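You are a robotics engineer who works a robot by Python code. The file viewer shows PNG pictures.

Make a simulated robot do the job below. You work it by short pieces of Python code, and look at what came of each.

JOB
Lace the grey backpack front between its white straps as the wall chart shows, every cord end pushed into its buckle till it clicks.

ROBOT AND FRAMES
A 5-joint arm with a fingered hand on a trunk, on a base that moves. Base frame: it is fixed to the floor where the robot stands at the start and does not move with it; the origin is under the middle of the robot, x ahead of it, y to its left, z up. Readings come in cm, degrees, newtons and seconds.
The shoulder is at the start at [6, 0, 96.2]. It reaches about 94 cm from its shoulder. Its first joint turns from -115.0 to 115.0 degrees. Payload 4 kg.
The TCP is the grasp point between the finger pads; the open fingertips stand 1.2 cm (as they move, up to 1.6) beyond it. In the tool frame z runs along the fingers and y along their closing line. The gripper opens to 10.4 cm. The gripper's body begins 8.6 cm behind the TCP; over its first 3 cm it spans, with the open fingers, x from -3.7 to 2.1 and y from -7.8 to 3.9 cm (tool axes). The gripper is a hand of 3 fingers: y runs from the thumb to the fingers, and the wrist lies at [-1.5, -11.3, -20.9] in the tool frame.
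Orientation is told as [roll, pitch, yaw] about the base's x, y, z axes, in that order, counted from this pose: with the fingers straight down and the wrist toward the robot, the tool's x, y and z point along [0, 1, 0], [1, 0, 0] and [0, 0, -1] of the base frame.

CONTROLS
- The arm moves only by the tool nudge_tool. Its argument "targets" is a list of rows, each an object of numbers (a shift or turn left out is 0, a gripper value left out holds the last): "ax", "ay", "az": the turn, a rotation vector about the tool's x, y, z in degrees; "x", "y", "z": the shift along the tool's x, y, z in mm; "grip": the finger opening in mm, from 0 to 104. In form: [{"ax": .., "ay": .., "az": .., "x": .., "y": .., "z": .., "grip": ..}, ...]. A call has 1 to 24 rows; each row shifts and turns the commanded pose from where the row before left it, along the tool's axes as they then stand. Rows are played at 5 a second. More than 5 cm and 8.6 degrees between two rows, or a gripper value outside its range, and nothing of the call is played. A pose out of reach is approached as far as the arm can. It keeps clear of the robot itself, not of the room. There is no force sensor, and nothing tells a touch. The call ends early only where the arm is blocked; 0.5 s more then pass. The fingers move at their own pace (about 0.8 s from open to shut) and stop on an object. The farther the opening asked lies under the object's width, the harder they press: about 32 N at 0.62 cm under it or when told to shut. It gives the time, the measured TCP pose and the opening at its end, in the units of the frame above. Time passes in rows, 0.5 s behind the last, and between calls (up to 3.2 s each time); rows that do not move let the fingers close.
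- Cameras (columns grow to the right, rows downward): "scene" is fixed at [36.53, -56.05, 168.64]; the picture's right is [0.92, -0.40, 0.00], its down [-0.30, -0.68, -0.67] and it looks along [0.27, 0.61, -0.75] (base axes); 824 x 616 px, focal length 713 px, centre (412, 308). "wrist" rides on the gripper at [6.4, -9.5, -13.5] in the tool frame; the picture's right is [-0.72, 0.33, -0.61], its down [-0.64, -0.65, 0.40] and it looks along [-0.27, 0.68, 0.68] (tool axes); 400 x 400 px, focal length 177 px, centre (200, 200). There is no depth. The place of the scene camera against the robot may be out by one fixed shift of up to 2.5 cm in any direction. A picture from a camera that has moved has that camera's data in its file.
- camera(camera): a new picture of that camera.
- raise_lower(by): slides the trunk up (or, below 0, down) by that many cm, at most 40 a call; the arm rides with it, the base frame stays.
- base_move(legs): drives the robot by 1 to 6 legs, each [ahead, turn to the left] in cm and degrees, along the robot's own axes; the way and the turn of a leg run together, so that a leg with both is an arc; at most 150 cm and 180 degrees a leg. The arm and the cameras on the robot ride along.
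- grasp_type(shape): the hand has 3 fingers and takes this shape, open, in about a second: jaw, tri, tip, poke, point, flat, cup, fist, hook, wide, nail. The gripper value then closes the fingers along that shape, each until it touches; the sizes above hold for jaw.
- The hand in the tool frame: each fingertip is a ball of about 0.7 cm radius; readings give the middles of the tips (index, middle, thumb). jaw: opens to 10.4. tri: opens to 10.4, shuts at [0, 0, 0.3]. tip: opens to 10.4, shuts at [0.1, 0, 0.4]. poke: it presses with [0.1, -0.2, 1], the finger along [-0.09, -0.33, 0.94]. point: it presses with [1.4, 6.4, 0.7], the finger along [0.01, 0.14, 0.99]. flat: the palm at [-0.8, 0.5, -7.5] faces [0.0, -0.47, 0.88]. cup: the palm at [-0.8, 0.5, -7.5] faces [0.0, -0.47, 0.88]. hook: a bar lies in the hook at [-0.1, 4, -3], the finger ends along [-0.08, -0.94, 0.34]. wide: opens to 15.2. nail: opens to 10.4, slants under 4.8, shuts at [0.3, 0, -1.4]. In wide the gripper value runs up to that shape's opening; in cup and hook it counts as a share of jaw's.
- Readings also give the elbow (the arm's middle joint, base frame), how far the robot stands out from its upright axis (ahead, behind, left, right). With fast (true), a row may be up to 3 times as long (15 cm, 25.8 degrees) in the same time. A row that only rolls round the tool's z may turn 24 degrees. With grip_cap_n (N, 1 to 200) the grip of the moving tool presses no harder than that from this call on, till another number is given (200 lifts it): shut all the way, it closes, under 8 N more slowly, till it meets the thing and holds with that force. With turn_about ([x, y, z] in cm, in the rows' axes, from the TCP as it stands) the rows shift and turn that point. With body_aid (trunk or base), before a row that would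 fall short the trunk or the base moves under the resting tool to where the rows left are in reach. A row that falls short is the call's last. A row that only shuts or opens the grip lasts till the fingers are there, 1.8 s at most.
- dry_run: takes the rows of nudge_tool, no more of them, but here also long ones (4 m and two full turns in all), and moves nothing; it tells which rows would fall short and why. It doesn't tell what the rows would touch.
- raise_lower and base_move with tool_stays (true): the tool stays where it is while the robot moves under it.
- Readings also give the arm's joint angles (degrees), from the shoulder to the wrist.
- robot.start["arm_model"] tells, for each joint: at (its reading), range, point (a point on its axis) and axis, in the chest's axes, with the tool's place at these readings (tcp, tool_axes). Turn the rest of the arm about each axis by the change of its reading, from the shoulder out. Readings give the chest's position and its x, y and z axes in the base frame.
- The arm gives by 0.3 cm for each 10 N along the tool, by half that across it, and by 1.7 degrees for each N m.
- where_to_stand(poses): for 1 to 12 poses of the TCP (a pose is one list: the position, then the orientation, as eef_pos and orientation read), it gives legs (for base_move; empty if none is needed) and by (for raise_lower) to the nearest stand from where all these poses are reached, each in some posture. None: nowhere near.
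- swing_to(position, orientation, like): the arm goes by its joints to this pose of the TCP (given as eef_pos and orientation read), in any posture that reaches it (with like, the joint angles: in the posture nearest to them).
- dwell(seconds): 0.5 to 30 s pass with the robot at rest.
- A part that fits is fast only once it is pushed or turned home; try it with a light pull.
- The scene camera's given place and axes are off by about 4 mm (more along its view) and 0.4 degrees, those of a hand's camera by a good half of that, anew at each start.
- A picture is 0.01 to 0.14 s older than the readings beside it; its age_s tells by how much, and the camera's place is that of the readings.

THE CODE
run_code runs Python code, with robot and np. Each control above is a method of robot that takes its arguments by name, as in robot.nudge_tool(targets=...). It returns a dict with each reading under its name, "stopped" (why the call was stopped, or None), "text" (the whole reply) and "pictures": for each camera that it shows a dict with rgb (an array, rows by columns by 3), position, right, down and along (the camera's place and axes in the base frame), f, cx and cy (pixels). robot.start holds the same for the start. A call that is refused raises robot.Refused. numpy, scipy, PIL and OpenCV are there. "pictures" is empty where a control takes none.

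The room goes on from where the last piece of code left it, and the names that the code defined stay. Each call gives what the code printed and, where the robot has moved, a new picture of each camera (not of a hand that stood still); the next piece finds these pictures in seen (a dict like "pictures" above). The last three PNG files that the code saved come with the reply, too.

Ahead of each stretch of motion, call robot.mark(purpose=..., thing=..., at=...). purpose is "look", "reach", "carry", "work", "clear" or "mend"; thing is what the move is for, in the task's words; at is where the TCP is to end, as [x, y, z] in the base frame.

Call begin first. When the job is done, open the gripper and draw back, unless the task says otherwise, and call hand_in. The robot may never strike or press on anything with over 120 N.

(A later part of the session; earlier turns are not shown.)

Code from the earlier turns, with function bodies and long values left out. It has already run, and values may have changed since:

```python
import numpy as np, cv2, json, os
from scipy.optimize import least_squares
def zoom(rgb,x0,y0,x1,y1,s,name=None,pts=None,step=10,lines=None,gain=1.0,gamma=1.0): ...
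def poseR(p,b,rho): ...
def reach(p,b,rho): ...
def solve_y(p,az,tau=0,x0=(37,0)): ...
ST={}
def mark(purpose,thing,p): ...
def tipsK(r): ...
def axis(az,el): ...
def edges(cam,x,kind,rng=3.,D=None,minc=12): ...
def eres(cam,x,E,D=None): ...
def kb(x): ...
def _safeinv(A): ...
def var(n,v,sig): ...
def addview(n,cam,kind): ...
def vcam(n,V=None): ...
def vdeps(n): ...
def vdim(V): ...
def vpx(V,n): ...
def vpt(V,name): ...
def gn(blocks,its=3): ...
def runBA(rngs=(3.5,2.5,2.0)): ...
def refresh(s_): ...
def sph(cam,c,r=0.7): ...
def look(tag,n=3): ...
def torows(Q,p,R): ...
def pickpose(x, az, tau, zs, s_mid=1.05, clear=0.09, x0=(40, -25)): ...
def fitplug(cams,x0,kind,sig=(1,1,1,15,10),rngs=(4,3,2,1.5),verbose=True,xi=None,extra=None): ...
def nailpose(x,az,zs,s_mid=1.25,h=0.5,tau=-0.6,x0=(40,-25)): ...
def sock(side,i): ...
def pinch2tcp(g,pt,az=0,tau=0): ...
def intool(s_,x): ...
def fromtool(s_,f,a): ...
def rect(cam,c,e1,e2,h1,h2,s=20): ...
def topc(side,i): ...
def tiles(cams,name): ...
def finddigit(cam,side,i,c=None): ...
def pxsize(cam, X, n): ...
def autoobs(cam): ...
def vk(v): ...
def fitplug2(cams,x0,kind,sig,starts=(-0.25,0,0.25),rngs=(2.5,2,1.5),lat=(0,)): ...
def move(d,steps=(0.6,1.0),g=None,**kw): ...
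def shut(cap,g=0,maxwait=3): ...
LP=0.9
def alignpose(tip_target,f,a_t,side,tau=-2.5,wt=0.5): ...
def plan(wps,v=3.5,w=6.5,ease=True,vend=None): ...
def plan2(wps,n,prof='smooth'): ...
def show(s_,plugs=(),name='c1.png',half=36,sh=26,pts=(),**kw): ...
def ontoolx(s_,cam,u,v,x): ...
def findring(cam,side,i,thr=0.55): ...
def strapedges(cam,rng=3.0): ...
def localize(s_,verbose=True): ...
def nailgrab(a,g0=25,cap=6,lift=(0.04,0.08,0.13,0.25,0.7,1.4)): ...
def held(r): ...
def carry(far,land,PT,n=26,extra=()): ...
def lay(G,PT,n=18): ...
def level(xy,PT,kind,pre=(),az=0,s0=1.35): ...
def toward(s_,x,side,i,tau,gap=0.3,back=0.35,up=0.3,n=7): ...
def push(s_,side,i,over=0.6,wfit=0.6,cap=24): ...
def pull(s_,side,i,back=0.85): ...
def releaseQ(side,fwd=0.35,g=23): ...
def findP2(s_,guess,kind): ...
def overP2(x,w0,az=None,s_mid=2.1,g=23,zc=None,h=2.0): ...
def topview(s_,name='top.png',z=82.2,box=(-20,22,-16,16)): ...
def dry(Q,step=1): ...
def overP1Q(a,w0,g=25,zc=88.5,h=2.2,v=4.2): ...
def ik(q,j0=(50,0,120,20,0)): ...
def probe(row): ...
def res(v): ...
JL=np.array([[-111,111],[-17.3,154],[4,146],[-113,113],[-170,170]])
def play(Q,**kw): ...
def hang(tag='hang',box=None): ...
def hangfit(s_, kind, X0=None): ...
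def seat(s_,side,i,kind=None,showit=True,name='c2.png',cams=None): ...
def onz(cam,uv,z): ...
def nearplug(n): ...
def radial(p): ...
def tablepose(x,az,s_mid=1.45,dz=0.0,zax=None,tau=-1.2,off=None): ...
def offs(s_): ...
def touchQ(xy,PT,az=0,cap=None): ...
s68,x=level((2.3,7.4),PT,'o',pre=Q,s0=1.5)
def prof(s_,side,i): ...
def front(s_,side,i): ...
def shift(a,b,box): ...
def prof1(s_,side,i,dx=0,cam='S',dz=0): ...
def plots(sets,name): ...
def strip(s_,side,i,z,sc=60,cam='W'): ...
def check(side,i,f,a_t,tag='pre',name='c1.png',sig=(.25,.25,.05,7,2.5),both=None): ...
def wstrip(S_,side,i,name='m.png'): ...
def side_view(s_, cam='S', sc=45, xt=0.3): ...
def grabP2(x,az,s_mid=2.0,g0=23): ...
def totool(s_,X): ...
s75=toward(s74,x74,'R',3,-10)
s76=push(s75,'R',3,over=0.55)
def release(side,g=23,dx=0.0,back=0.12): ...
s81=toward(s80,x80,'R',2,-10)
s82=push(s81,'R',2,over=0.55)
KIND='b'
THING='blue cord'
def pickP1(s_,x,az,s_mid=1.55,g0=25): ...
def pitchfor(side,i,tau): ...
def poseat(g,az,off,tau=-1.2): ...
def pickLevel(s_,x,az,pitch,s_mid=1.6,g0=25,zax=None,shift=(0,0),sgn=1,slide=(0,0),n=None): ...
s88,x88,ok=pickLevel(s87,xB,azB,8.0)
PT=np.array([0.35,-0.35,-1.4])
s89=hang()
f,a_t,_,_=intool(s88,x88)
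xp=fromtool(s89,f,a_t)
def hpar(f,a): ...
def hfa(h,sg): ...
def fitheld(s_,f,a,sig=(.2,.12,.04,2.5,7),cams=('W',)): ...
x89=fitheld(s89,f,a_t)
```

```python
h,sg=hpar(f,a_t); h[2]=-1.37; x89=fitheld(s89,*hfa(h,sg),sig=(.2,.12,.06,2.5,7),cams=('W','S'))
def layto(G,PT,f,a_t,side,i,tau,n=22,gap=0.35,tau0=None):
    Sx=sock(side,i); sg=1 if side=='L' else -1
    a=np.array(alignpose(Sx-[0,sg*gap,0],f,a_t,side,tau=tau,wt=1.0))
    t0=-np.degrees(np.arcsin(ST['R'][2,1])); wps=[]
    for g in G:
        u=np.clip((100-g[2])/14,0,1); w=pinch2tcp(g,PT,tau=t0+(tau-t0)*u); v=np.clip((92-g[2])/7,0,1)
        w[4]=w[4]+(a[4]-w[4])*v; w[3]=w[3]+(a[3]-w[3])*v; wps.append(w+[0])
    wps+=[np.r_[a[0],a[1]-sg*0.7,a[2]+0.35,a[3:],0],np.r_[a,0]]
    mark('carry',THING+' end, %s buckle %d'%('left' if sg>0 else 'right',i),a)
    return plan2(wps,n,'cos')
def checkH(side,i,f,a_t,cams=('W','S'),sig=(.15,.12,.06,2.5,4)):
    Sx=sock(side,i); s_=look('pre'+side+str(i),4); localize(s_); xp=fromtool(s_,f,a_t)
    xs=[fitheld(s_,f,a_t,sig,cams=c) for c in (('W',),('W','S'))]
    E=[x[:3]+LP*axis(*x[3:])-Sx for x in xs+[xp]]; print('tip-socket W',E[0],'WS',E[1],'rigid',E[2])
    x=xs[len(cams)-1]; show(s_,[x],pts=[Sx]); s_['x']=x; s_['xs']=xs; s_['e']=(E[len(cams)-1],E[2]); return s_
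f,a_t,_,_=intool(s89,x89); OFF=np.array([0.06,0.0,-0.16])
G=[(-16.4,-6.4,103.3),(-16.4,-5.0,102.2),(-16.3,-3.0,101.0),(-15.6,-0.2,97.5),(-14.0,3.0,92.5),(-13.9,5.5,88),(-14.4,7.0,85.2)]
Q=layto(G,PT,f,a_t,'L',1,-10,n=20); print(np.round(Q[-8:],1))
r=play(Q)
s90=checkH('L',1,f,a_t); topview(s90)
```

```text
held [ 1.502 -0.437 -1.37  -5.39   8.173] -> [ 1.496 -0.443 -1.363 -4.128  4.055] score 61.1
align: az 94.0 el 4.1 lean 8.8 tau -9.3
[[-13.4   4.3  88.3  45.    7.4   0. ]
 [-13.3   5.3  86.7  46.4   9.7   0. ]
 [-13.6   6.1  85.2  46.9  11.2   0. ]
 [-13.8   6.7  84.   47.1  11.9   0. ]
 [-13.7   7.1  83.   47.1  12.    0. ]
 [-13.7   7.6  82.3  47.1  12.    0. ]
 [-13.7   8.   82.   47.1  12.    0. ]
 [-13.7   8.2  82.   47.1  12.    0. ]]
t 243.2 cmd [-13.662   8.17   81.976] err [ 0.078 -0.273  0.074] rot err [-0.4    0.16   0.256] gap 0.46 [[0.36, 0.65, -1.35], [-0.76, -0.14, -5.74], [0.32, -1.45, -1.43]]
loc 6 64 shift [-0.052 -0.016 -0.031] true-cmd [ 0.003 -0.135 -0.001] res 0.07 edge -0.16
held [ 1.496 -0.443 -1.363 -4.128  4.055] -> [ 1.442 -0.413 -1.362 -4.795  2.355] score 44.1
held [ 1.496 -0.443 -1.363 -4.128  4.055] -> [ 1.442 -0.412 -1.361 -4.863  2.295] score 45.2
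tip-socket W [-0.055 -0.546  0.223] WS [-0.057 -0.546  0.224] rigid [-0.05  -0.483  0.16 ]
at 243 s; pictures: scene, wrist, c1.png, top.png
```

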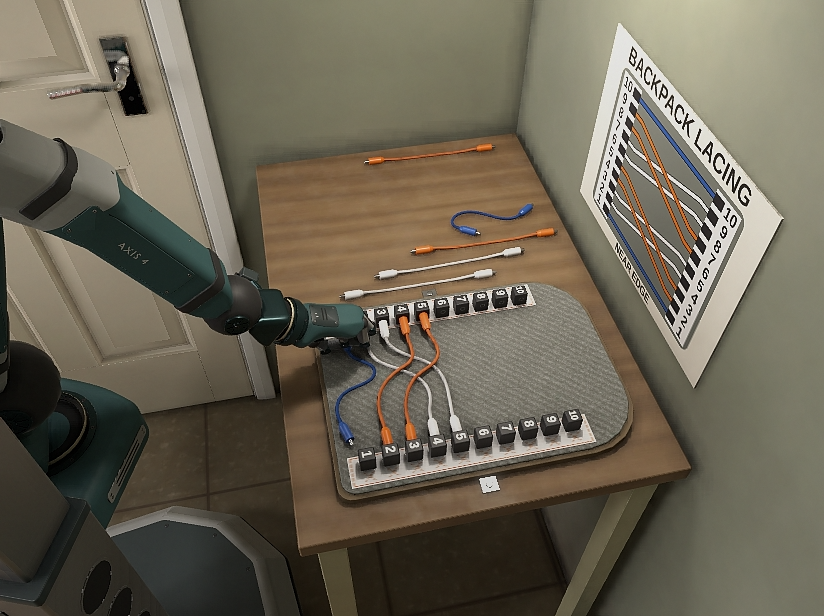

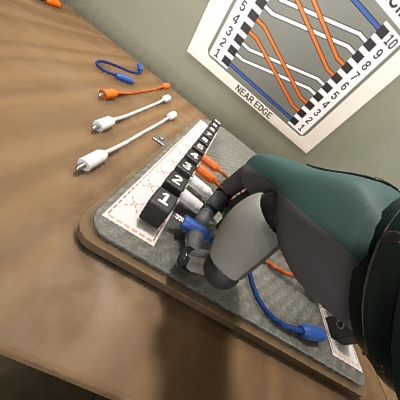

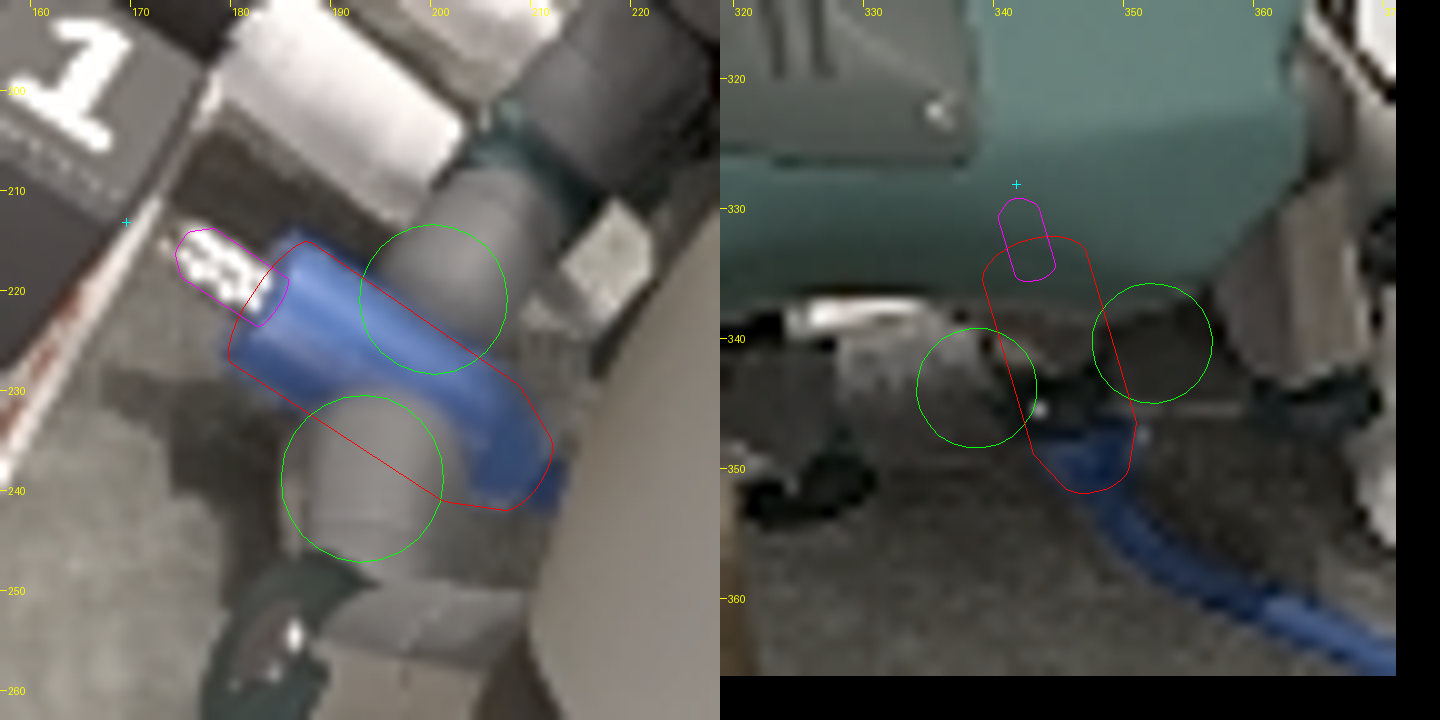

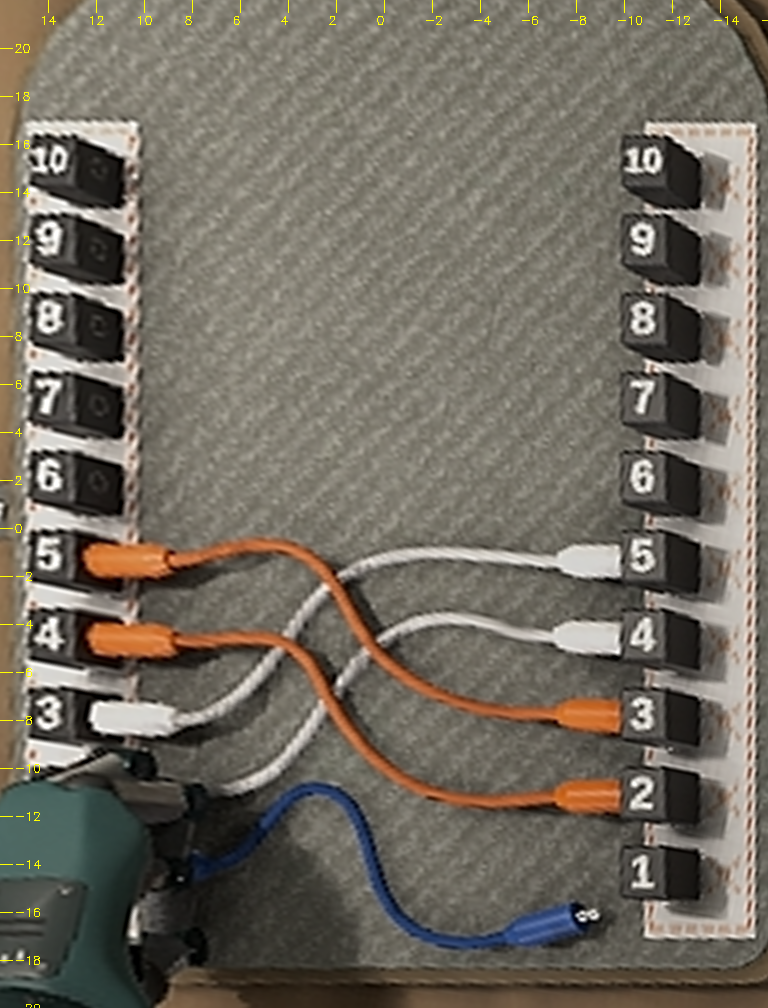

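```python
f,a_t,_,_=intool(s90,s90['x']); Sx=sock('L',1)
def tippose(tip,f,a_t,az,tau,off=None):
    off=OFF if off is None else off; tipT=np.array(f)+LP*np.array(a_t); p=np.array(tip,float)
    for i in range(3):
        b,rho=solve_y(p,az,tau,(ST['b'],ST['rho'])); R=poseR(p,b,rho); p=np.array(tip)-off-R@tipT
    d=R@a_t; print('plug az',round(np.degrees(np.arctan2(d[1],d[0])),1),'el',round(np.degrees(np.arcsin(d[2])),1)); return np.r_[p,b,rho]
az_now=np.degrees(np.arctan2(ST['R'][1,1],ST['R'][0,1])); print(az_now)
a=tippose(Sx+[0,-0.12,0.08],f,a_t,az_now+0.8,-12,off=np.array([0.03,-0.05,-0.12])); print(a,ST['p'])
q0=np.r_[ST['p'],ST['b'],ST['rho']]
r=play([np.r_[q0+(a-q0)*[0.6,0.3,0.6,0.7,0.7],0],np.r_[a,0]],grip_cap_n=18)
s91=checkH('L',1,f,a_t,cams=('W',))
```

```text
-0.8317377022912924
plug az 96.1 el 5.5
[-13.521   8.527  81.991  49.717  11.51 ] [-13.662   8.17   81.976]
t 244.1 cmd [-13.521   8.527  81.991] err [ 0.089 -0.111 -0.001] rot err [-0.117  0.123  0.096] gap 0.39 [[0.36, 0.65, -1.35], [-0.71, -0.19, -5.87], [0.32, -1.45, -1.43]]
loc 5 52 shift [-0.055  0.019  0.011] true-cmd [-0.026 -0.042  0.049] res 0.06 edge -0.13
held [ 1.442 -0.412 -1.361 -4.863  2.295] -> [ 1.417 -0.399 -1.357 -5.743  1.208] score 44.4
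held [ 1.442 -0.412 -1.361 -4.863  2.295] -> [ 1.417 -0.399 -1.357 -5.743  1.208] score 44.4
tip-socket W [-0.076 -0.142  0.281] WS [-0.076 -0.142  0.281] rigid [-0.048 -0.11   0.25 ]
at 244 s; pictures: scene, wrist, c1.png
```

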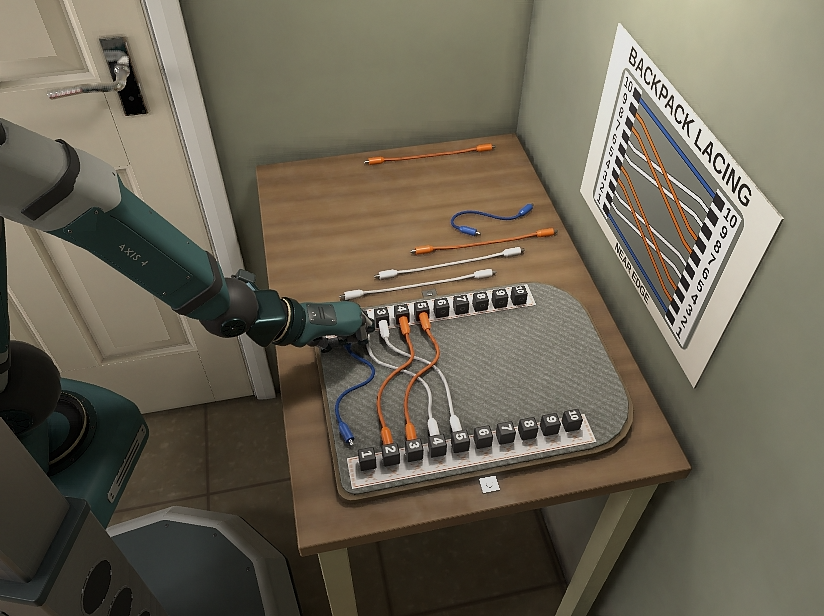

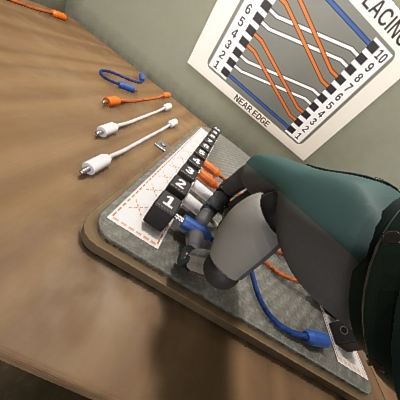

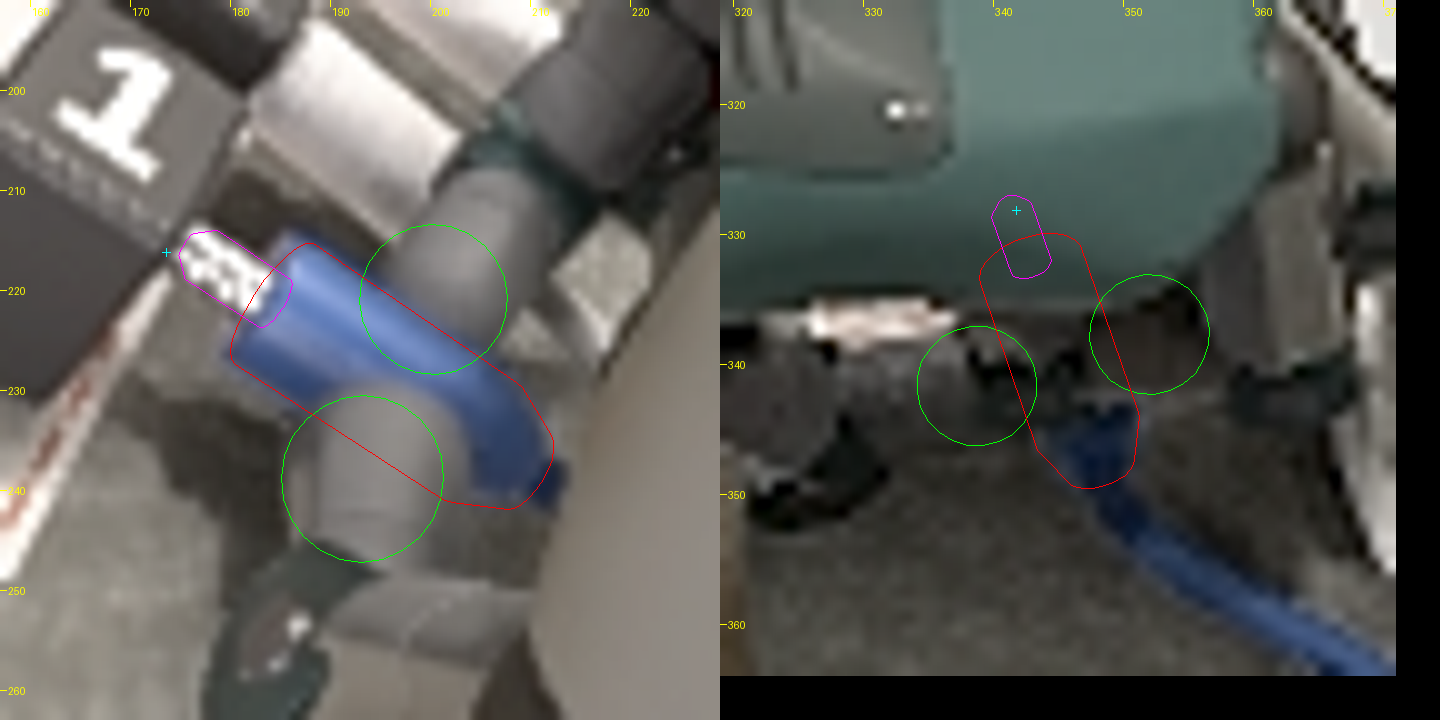

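```python
s_=s91
zoom(s_['W']['rgb'],150,180,240,290,9,name='c1.png',gamma=0.7); zoom(s_['S']['rgb'],305,315,385,375,12,name='c2.png',gamma=0.55)
for nm,t in (('thumb IP',(0.3,-3.35,-1.25)),('thumb tip',(0.32,-1.45,-1.45)),('index tip',(0.36,0.65,-1.35)),('DIP',(0.45,2.25,-1.9)),('PIP',(0.7,4.1,-3.3))):
    for s in (s90,s91):
        X=s['p']+s['R']@np.array(t); L2=sock('L',2); print(nm,np.round(X,2),'dist to L2 axis',round(np.hypot(X[0]-L2[0],X[2]-L2[2]),2),end=' | ')
    print()
for s in (s75,s76,s81,s82):
    i=3 if s in (s75,s76) else 2
    X=s['p']+s['R']@np.array((0.45,2.6,-1.95)); N=sock('R',i+1); print(np.round(X,2),round(np.hypot(X[0]-N[0],X[2]-N[2]),2),s['p']-s['cmd'][0])
```

```text
thumb IP [-17.17   8.21  82.68] dist to L2 axis 5.98 | thumb IP [-17.09   8.6   82.6 ] dist to L2 axis 5.91 | 
thumb tip [-15.33   8.16  83.2 ] dist to L2 axis 4.11 | thumb tip [-15.27   8.58  83.19] dist to L2 axis 4.05 | 
index tip [-13.25   8.17  83.45] dist to L2 axis 2.03 | index tip [-13.2    8.63  83.54] dist to L2 axis 1.99 | 
DIP [-11.76   8.15  84.27] dist to L2 axis 1.11 | DIP [-11.75   8.63  84.41] dist to L2 axis 1.24 | 
PIP [-10.17   8.14  85.98] dist to L2 axis 2.88 | PIP [-10.24   8.65  86.19] dist to L2 axis 3.06 | 
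[-5.52 -7.39 84.11] 1.07 [-0.065  0.136 -0.167]
[-5.42 -8.92 84.19] 1.08 [-0.06   0.413 -0.038]
[-8.87 -8.08 84.35] 1.35 [ 0.029  0.038 -0.105]
[-8.79 -9.36 84.39] 1.33 [-0.001  0.44   0.002]
at 244 s; pictures: c1.png, c2.png
```

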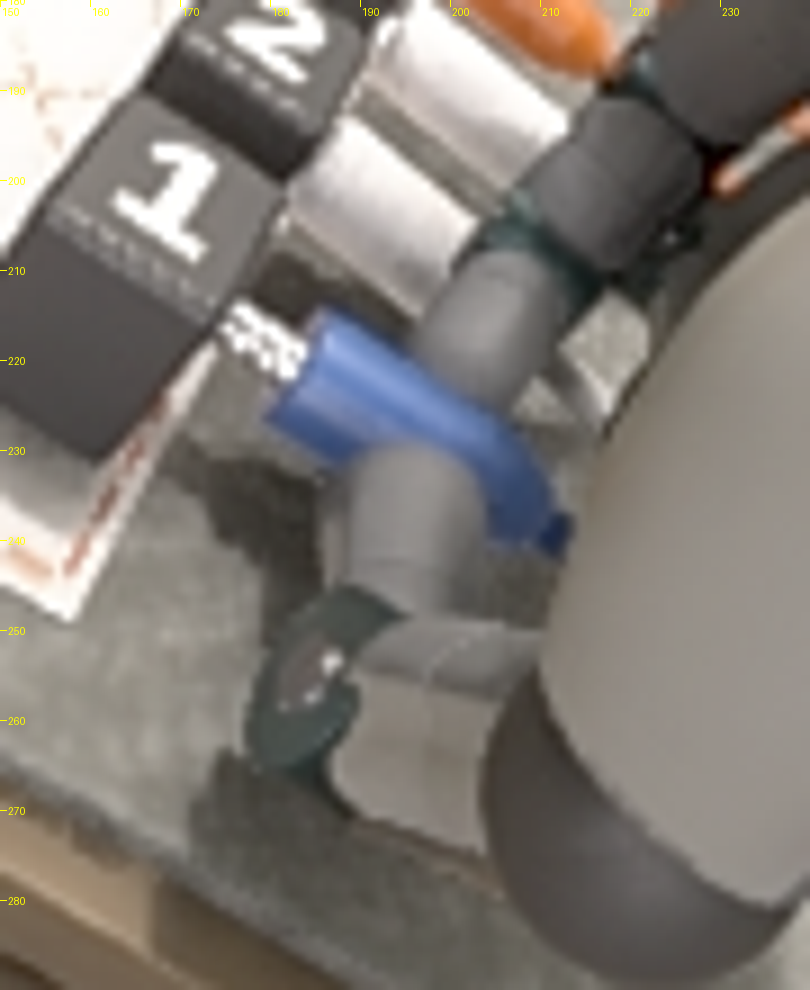

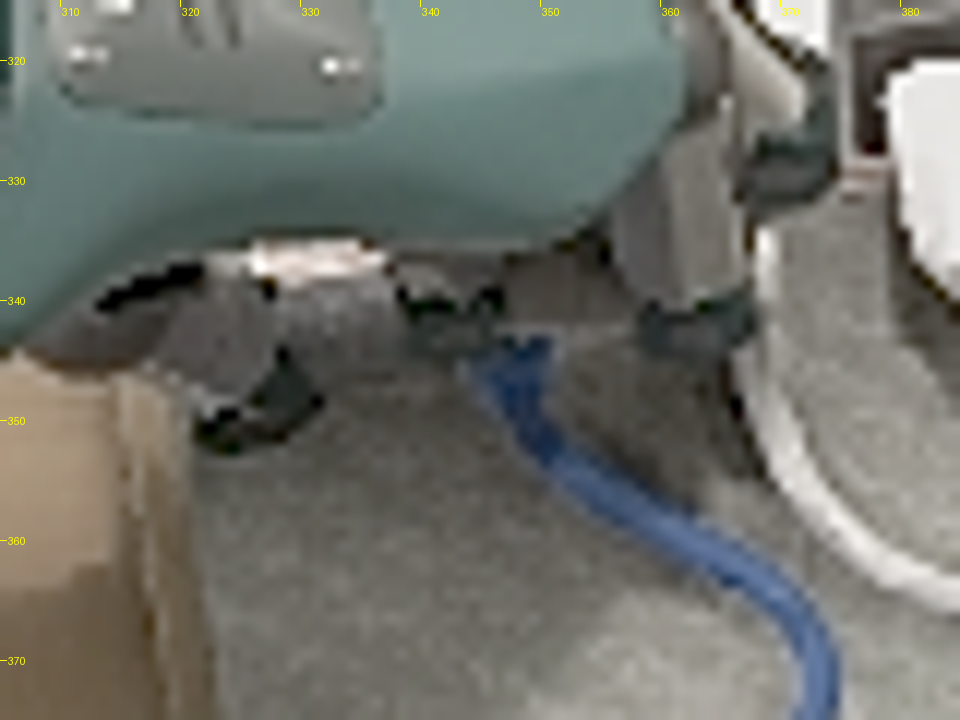

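```python
f,a_t,_,_=intool(s91,s91['x'])
r=move([0.0,0.0,-0.22],steps=(1.0,))
s92=checkH('L',1,f,a_t,cams=('W',))
```

```text
t 244.6 cmd [-13.521   8.527  81.771] err [-0.009  0.023  0.239] rot err [-0.117  0.123  0.096] gap 0.39 [[0.36, 0.65, -1.35], [-0.71, -0.19, -5.87], [0.24, -1.28, -1.49]]
loc 5 49 shift [-0.028  0.017  0.069] true-cmd [-0.065  0.009  0.158] res 0.04 edge -0.13
held [ 1.417 -0.399 -1.357 -5.743  1.208] -> [ 1.439 -0.381 -1.351 -6.053 -1.337] score 41.4
held [ 1.417 -0.399 -1.357 -5.743  1.208] -> [ 1.343 -0.377 -1.351 -5.808 -0.617] score 43.4
tip-socket W [-0.136 -0.086  0.268] WS [-0.103 -0.174  0.229] rigid [-0.118 -0.091  0.169]
at 245 s; pictures: scene, wrist, c1.png
```

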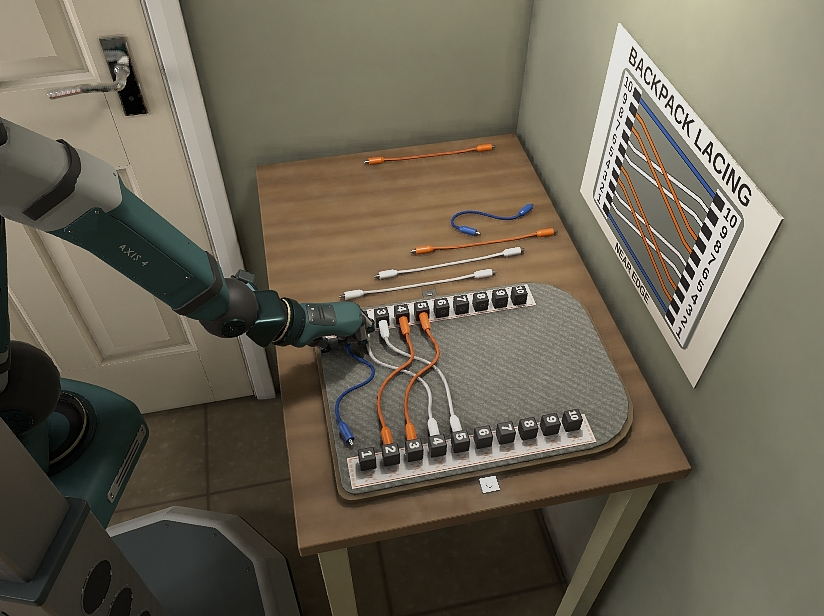

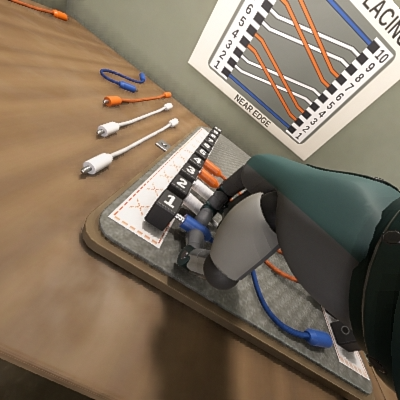

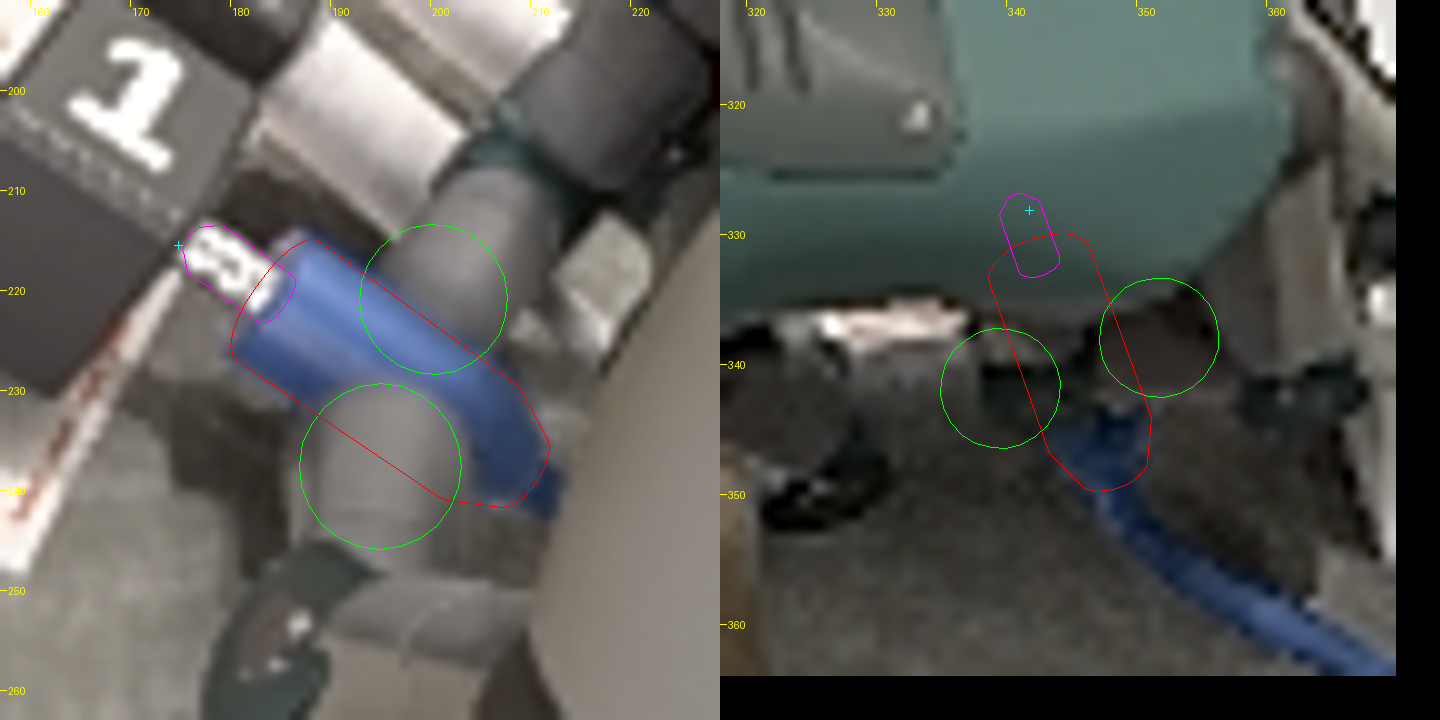

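```python
mark('work',THING+' end, left buckle 1',ST['p']+[0,1.5,0.25])
r=move([0.08,0.6,0.0],steps=(0.3,0.65,1.0),grip_cap_n=22)
s93=checkH('L',1,f,a_t,cams=('W',))
```

```text
t 245.4 cmd [-13.441   9.127  81.771] err [-0.009 -0.205  0.149] rot err [-0.463  0.274  0.332] gap 0.4 [[0.36, 0.65, -1.35], [-0.71, -0.19, -5.87], [0.18, -1.3, -1.48]]
loc 4 40 shift [-0.043 -0.035 -0.053] true-cmd [-0.059 -0.195  0.108] res 0.08 edge -0.05
held [ 1.417 -0.399 -1.357 -5.743  1.208] -> [ 1.285 -0.362 -1.37  -7.095  1.282] score 39.1
held [ 1.417 -0.399 -1.357 -5.743  1.208] -> [ 1.285 -0.362 -1.37  -7.095  1.282] score 39.1
tip-socket W [-0.038  0.147  0.135] WS [-0.038  0.147  0.135] rigid [-0.038  0.285  0.145]
at 245 s; pictures: scene, wrist, c1.png
```

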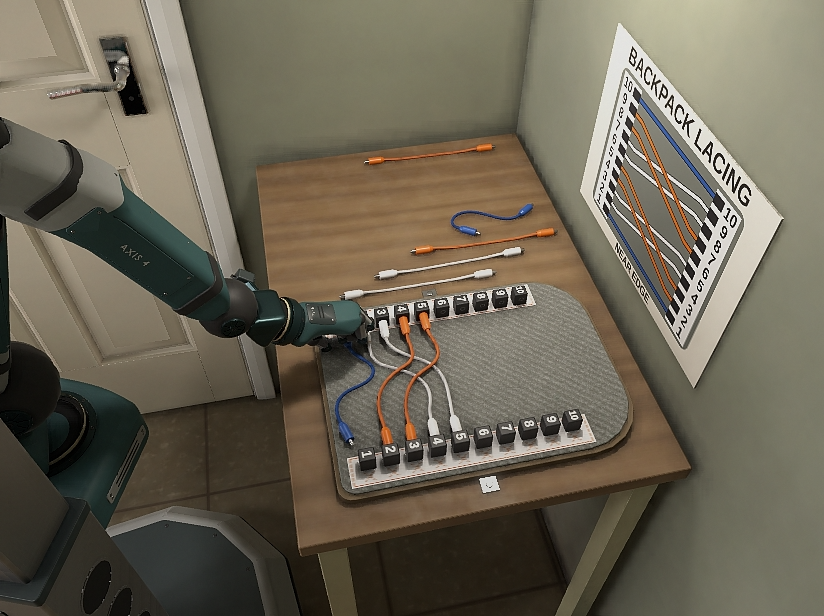

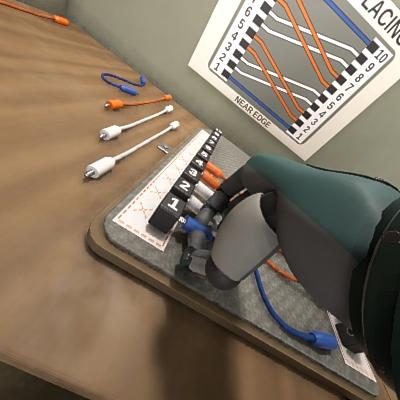

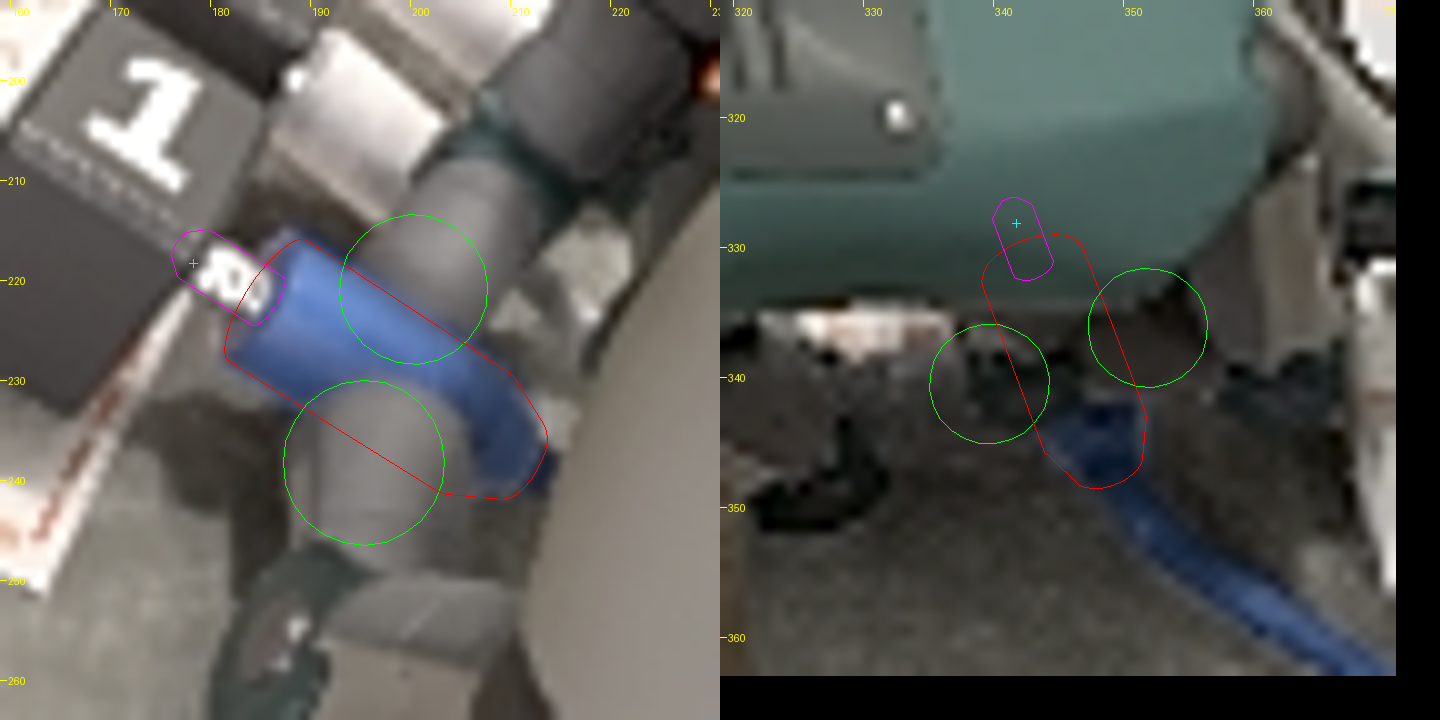

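```python
p=ST['p'].copy(); az0=np.degrees(np.arctan2(ST['R'][1,1],ST['R'][0,1])); Q=[]
pin0=p+ST['R']@np.array([0.33,-0.38,-1.36])
for k,c in ((0.15,0.45),(0.38,0.8),(0.62,1),(0.85,1),(1,1)):
    g=pin0+np.array([-0.16*c,1.15*k,0.24*c]); q=g.copy()
    for it in range(3):
        b_,r_=solve_y(q,az0-3*c,-12,(ST['b'],ST['rho'])); q=g-poseR(q,b_,r_)@np.array([0.33,-0.38,-1.36])
    Q.append([*q,b_,r_,0])
r=play(Q,grip_cap_n=24)
s94=look('homeL1',4); localize(s94); wstrip([s93,s94],'L',1)
x=fitplug2([s94['W']],[*(sock('L',1)-[0,0.2,0]),92,0],KIND,(.1,.4,.05,4,3),starts=(-.6,-.3,0,.2)); show(s94,[x],pts=[sock('L',1)])
```

```text
Traceback (most recent call last):
  File "code144", line 8, in <module>
    r=play(Q,grip_cap_n=24)
  File "code86", line 8, in play
    if k>1 and ((j<JL[:,0]).any() or (j>JL[:,1]).any()): raise RuntimeError('joint limit at row %d: %s %s'%(k,np.round(q,1),np.round(j,1)))
                                                         ^^^^^^^^^^^^^^^^^^^^^^^^^^^^^^^^^^^^^^^^^^^^^^^^^^^^^^^^^^^^^^^^^^^^^^^^^^^^^^^^^^
RuntimeError: joint limit at row 2: [-13.6   9.9  82.   50.6  17.    0. ] [ 57.8   7.4 146.3 -24.3  17. ]
at 245 s; pictures: none, as the robot has not moved
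```

```python
print(ST['r']['joint angles'], ik(np.r_[ST['p'],ST['b'],ST['rho']]))
Q=[]
for k,c in ((0.15,0.45),(0.38,0.8),(0.62,1),(0.85,1),(1,1)):
    g=pin0+np.array([-0.16*c,1.15*k,0.27*c]); q=g.copy()
    for it in range(3):
        b_,r_=solve_y(q,az0-2.5*c,-12+1.2*c,(ST['b'],ST['rho'])); q=g-poseR(q,b_,r_)@np.array([0.33,-0.38,-1.36])
    Q.append([*q,b_,r_,0])
print([round(ik(q)[2],1) for q in Q])
JL[2,1]=146.3
r=play(Q,grip_cap_n=24)
s94=look('homeL1',4); localize(s94); wstrip([s93,s94],'L',1)
x=fitplug2([s94['W']],[*(sock('L',1)-[0,0.2,0]),92,0],KIND,(.1,.4,.05,4,3),starts=(-.6,-.3,0,.2)); show(s94,[x],pts=[sock('L',1)])
```

```text
[58.5, 7.5, 0.0, 145.9, 0.0, -23.6, 12.6] [ 58.554   7.635 145.642 -23.109  12.369]
[np.float64(145.6), np.float64(145.5), np.float64(145.5), np.float64(145.4), np.float64(145.4)]
t 246.6 cmd [-13.628  10.335  82.025] err [-0.154 -0.296  0.005] rot err [-0.363  0.286  0.232] gap 0.33 [[0.36, 0.65, -1.35], [-0.71, -0.19, -5.87], [-0.12, -1.34, -1.53]]
loc 4 34 shift [ 0.007 -0.07  -0.019] true-cmd [-0.146 -0.322  0.053] res 0.05 edge -0.03
plug [-14.354  10.833  83.313  92.505  -0.69 ] score 39.3
at 247 s; pictures: scene, wrist, m.png, c1.png
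```

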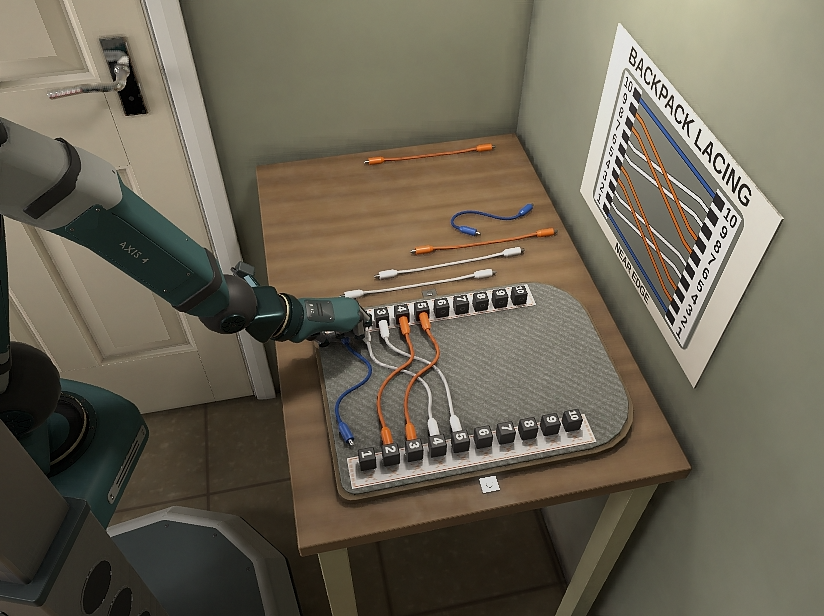

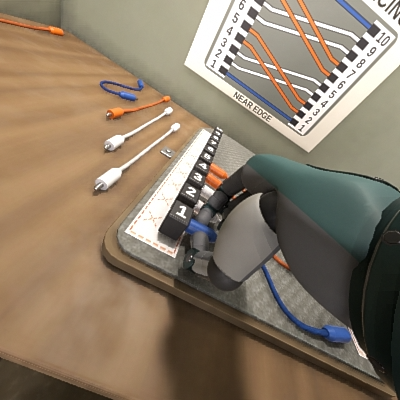

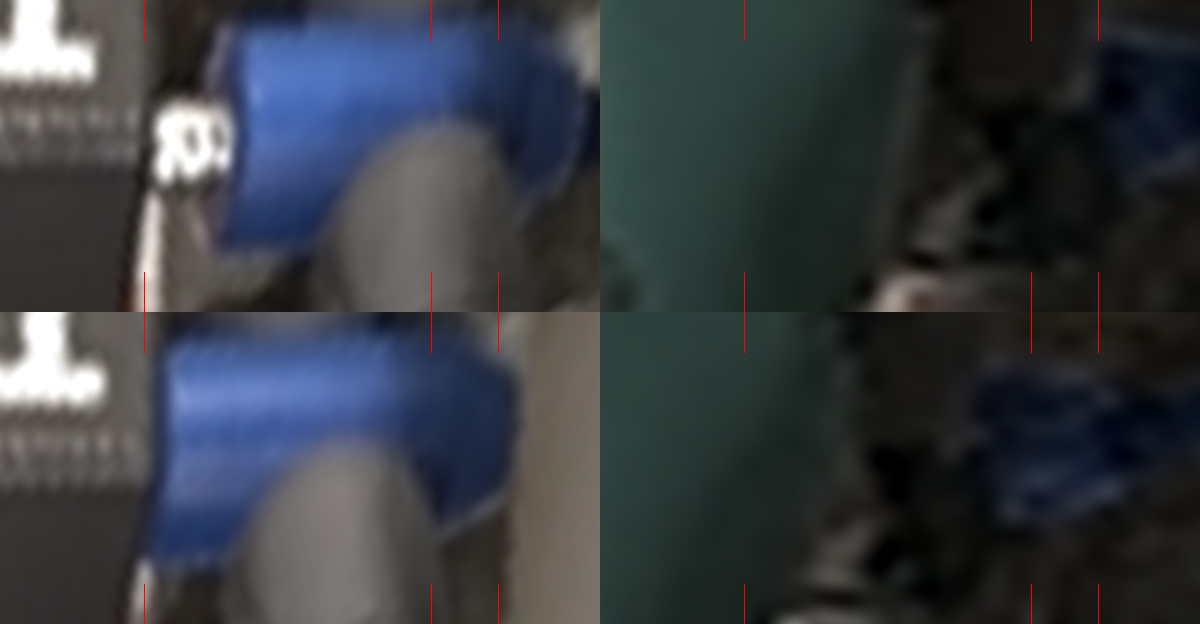

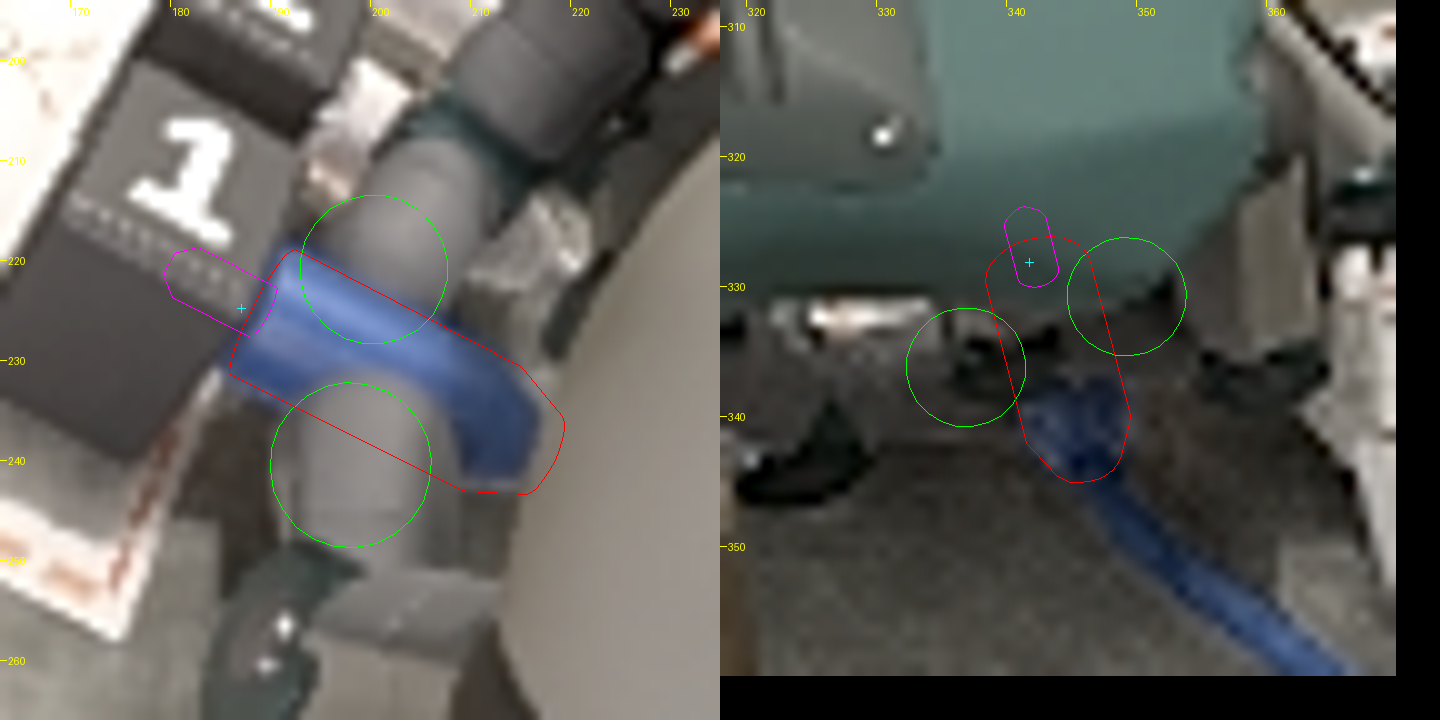

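```python
xP=fitplug2([s94['S']],[-16.3,-8.0,82.385,-75,0],'b',(.6,.6,0.02,12,0.5),lat=(-.4,-.2,0,.2,.4),starts=(-.5,-.25,0,.25,.5),rngs=(3,2,1.5))
OFF=np.array([0.03,0.0,-0.14])
a=tablepose(xP,5,1.65,zax=82.385); print(ik(a))
p=ST['p'].copy(); mark('clear',THING+' end',p+[-0.3,-0.6,2.5])
b2_,r2_=solve_y(p+[-0.3,-0.2,0.1],az0-2.5,-10,(ST['b'],ST['rho']))
r=play([[*(p+[-0.1,-0.1,0.05]),ST['b'],ST['rho'],21],[*(p+[-0.35,-0.2,0.1]),b2_,r2_,21],[*(p+[-0.35,-0.2,0.1]),b2_,r2_,21]])
w0=[[*(p+[-0.4,-0.6,2.1]),b2_-2,r2_,21]]
s95,xP=overP2(xP,w0,az=5,s_mid=1.65,g=24,zc=85.0)
```

```text
plug [-16.253  -8.257  82.385 -75.037   0.019] score 35.6
pose [-16.584  -7.193  81.048] b,rho 39.8 -18.8 lean -11.9 reach 28.2 misalign 10.0
[ 78.483   3.692 144.668  -8.115 -18.766]
t 247.7 cmd [-13.978  10.135  82.125] err [0.067 0.042 0.005] rot err [-0.104  0.073  0.005] gap 2.62 [[0.19, 1.9, -1.57], [-0.97, -0.46, -5.03], [0.07, -2.02, -1.39]]
pose [-16.584  -7.193  81.048] b,rho 39.8 -18.8 lean -11.9 reach 28.2 misalign 10.0
t 249.8 cmd [-16.584  -7.193  83.048] err [ 0.153  0.158 -0.128] rot err [-0.283  0.069  0.111] gap 2.52 [[0.18, 2.04, -1.4], [-0.86, -0.45, -4.64], [0.24, -2.09, -1.47]]
loc 3 40 shift [-0.023 -0.065 -0.068] true-cmd [ 0.13   0.073 -0.149] res 0.04 edge -0.12
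plug [-16.176  -8.209  82.389 -73.76    0.043] score 45.7
at 250 s; pictures: scene, wrist, c1.png
```

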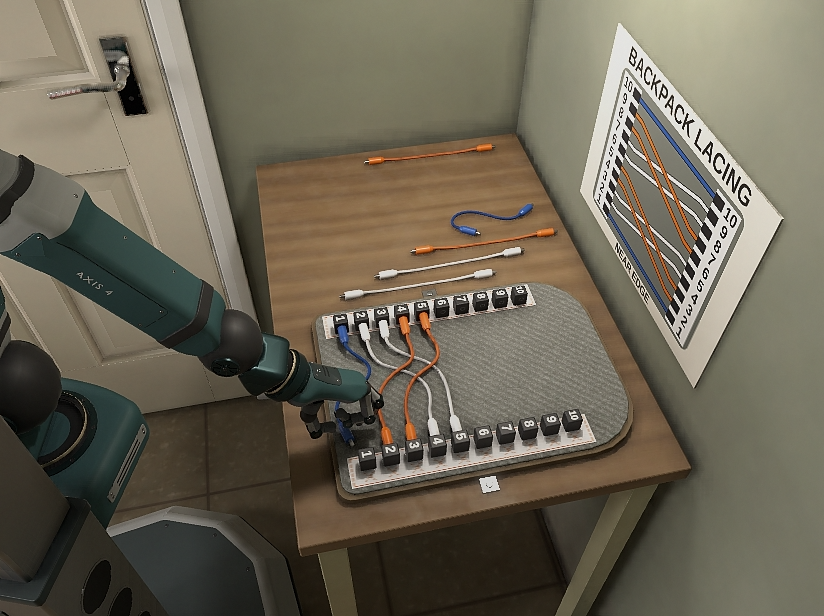

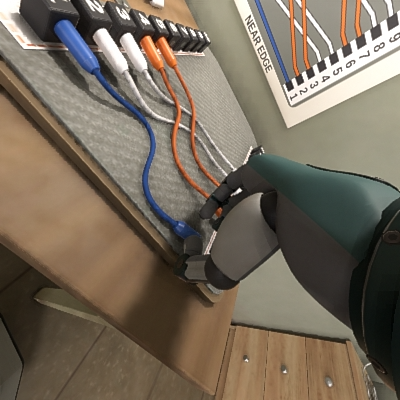

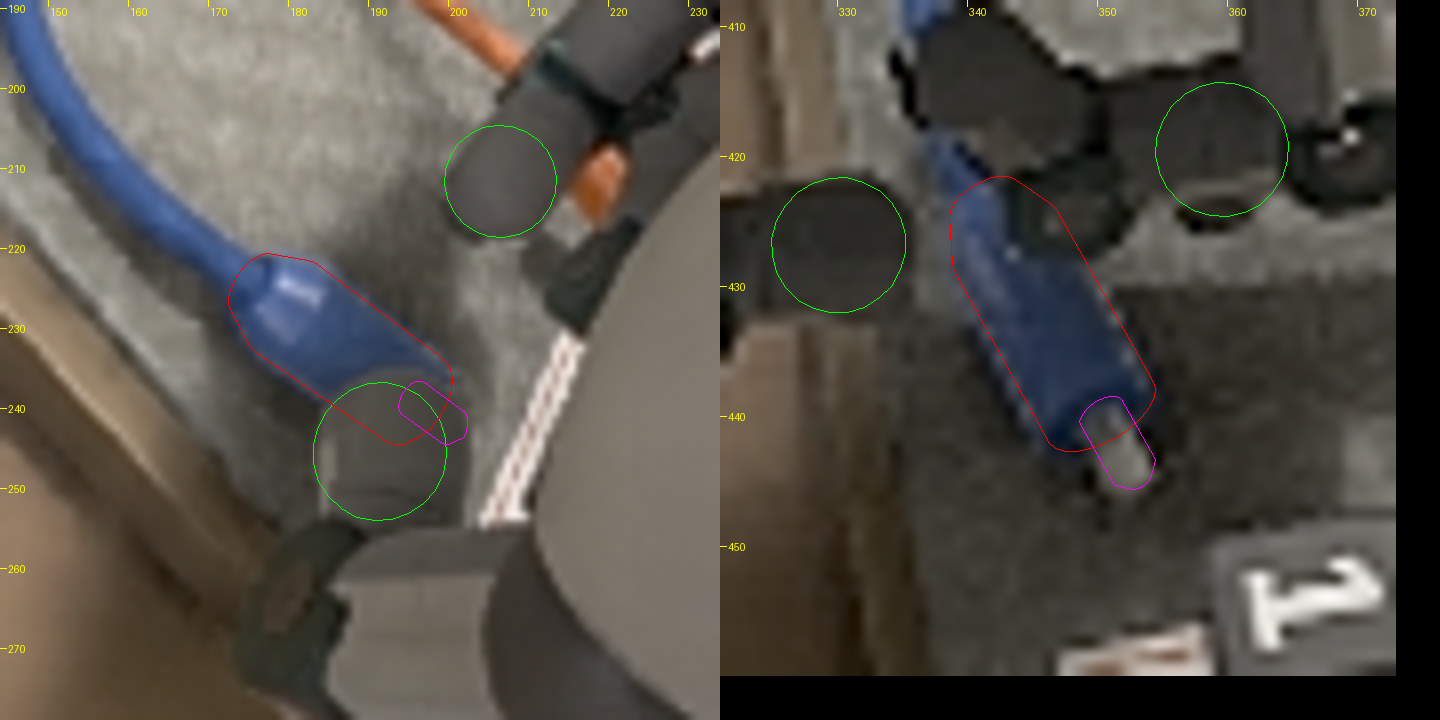

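```python
for tau in (-6,-7,-8,-9,-10,-11):
    for y in (-8.3,-10.5):
        p=np.array([-14.15,y,82.1]); q=np.r_[p,solve_y(p,0,tau),0]; print(tau,y,np.round(ik(q),1),round(reach(q[:3],q[3],q[4]),1))
print(ST['r']['joint angles'],ik(np.r_[ST['p'],ST['b'],ST['rho']]))
```

```text
-6 -8.3 [ 79.8   5.  142.7 -11.7 -14. ] 29.3
-6 -10.5 [ 82.4   5.6 142.2 -12.3 -17.3] 29.6
-7 -8.3 [ 79.8   5.  143.4 -13.4 -14. ] 28.9
-7 -10.5 [ 82.4   5.6 142.9 -14.  -17.3] 29.2
-8 -8.3 [ 79.8   5.  144.1 -15.1 -14. ] 28.5
-8 -10.5 [ 82.4   5.6 143.6 -15.7 -17.2] 28.8
-9 -8.3 [ 79.8   5.  144.8 -16.8 -13.9] 28.2
-9 -10.5 [ 82.4   5.6 144.3 -17.4 -17.2] 28.4
-10 -8.3 [ 79.8   5.  145.4 -18.5 -13.9] 27.8
-10 -10.5 [ 82.4   5.7 144.9 -19.1 -17.1] 28.1
-11 -8.3 [ 79.8   5.1 146.1 -20.2 -13.9] 27.4
-11 -10.5 [ 82.4   5.7 145.6 -20.9 -17.1] 27.7
[78.3, 0.6, 0.0, 143.7, 0.0, -4.2, -18.5] [ 78.483   0.222 143.86   -3.838 -18.766]
at 250 s; pictures: none, as the robot has not moved
```

```python
def grabP2(x,az,s_mid=1.7,g0=24,dx=0.12,cap=16):
    a=tablepose(x,az,s_mid,zax=82.385); a[0]+=dx
    r=nailgrab(a,g0=g0,lift=())
    r=move([0,0.0,0.12],steps=(0,0,0.5,1.0),grip_cap_n=cap); ok=held(r)
    s_=look('grabP2',4); localize(s_); T=s_['T']; g=(T[0]+T[2])/2; print('tips',T[0],T[2])
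    x=fitplug2([s_['W'],s_['S']],[*(g+[0.1,0,0]+s_mid*axis(az-90,0))[:2],82.39,az-90,0],KIND,(.25,.25,0.04,6,1.5),lat=(-.2,0,.2)); print(intool(s_,x)); show(s_,[x],name='c2.png')
    return s_,x,ok
xP[:2]=[-16.24,-8.25]; OFF=np.array([0.1,0.05,-0.15])
s96,x96,ok=grabP2(xP,5,s_mid=1.65,dx=0.2)
```

```text
pose [-16.676  -7.248  81.059] b,rho 39.8 -18.9 lean -11.9 reach 28.1 misalign 11.2
t 252.2 cmd [-16.476  -7.248  81.059] err [0.198 0.059 0.041] rot err [-0.098  0.146  0.021] gap 1.06 [[0.43, 1.15, -1.51], [-0.91, -0.38, -4.93], [0.37, -1.46, -1.57]]
t 253.2 cmd [-16.476  -7.248  81.179] err [ 0.188 -0.045 -0.049] rot err [-0.098  0.146  0.021] gap 0.83 [[0.4, 0.97, -1.35], [-0.95, -0.34, -5.82], [0.36, -1.26, -1.61]]
tips apart 2.25
loc 0 21 shift [-0.007 -0.052 -0.041] true-cmd [ 0.079 -0.007 -0.083] res None edge -0.01
tips [-15.519  -6.502  82.354] [-17.746  -6.687  82.569]
plug [-16.17   -8.263  82.415 -78.008   0.557] score 39.4
(array([-1.275,  0.165, -1.075]), array([-0.973,  0.119,  0.199]), np.float64(11.47260049534783), np.float64(172.9965824711362))
at 253 s; pictures: scene, wrist, c2.png
```

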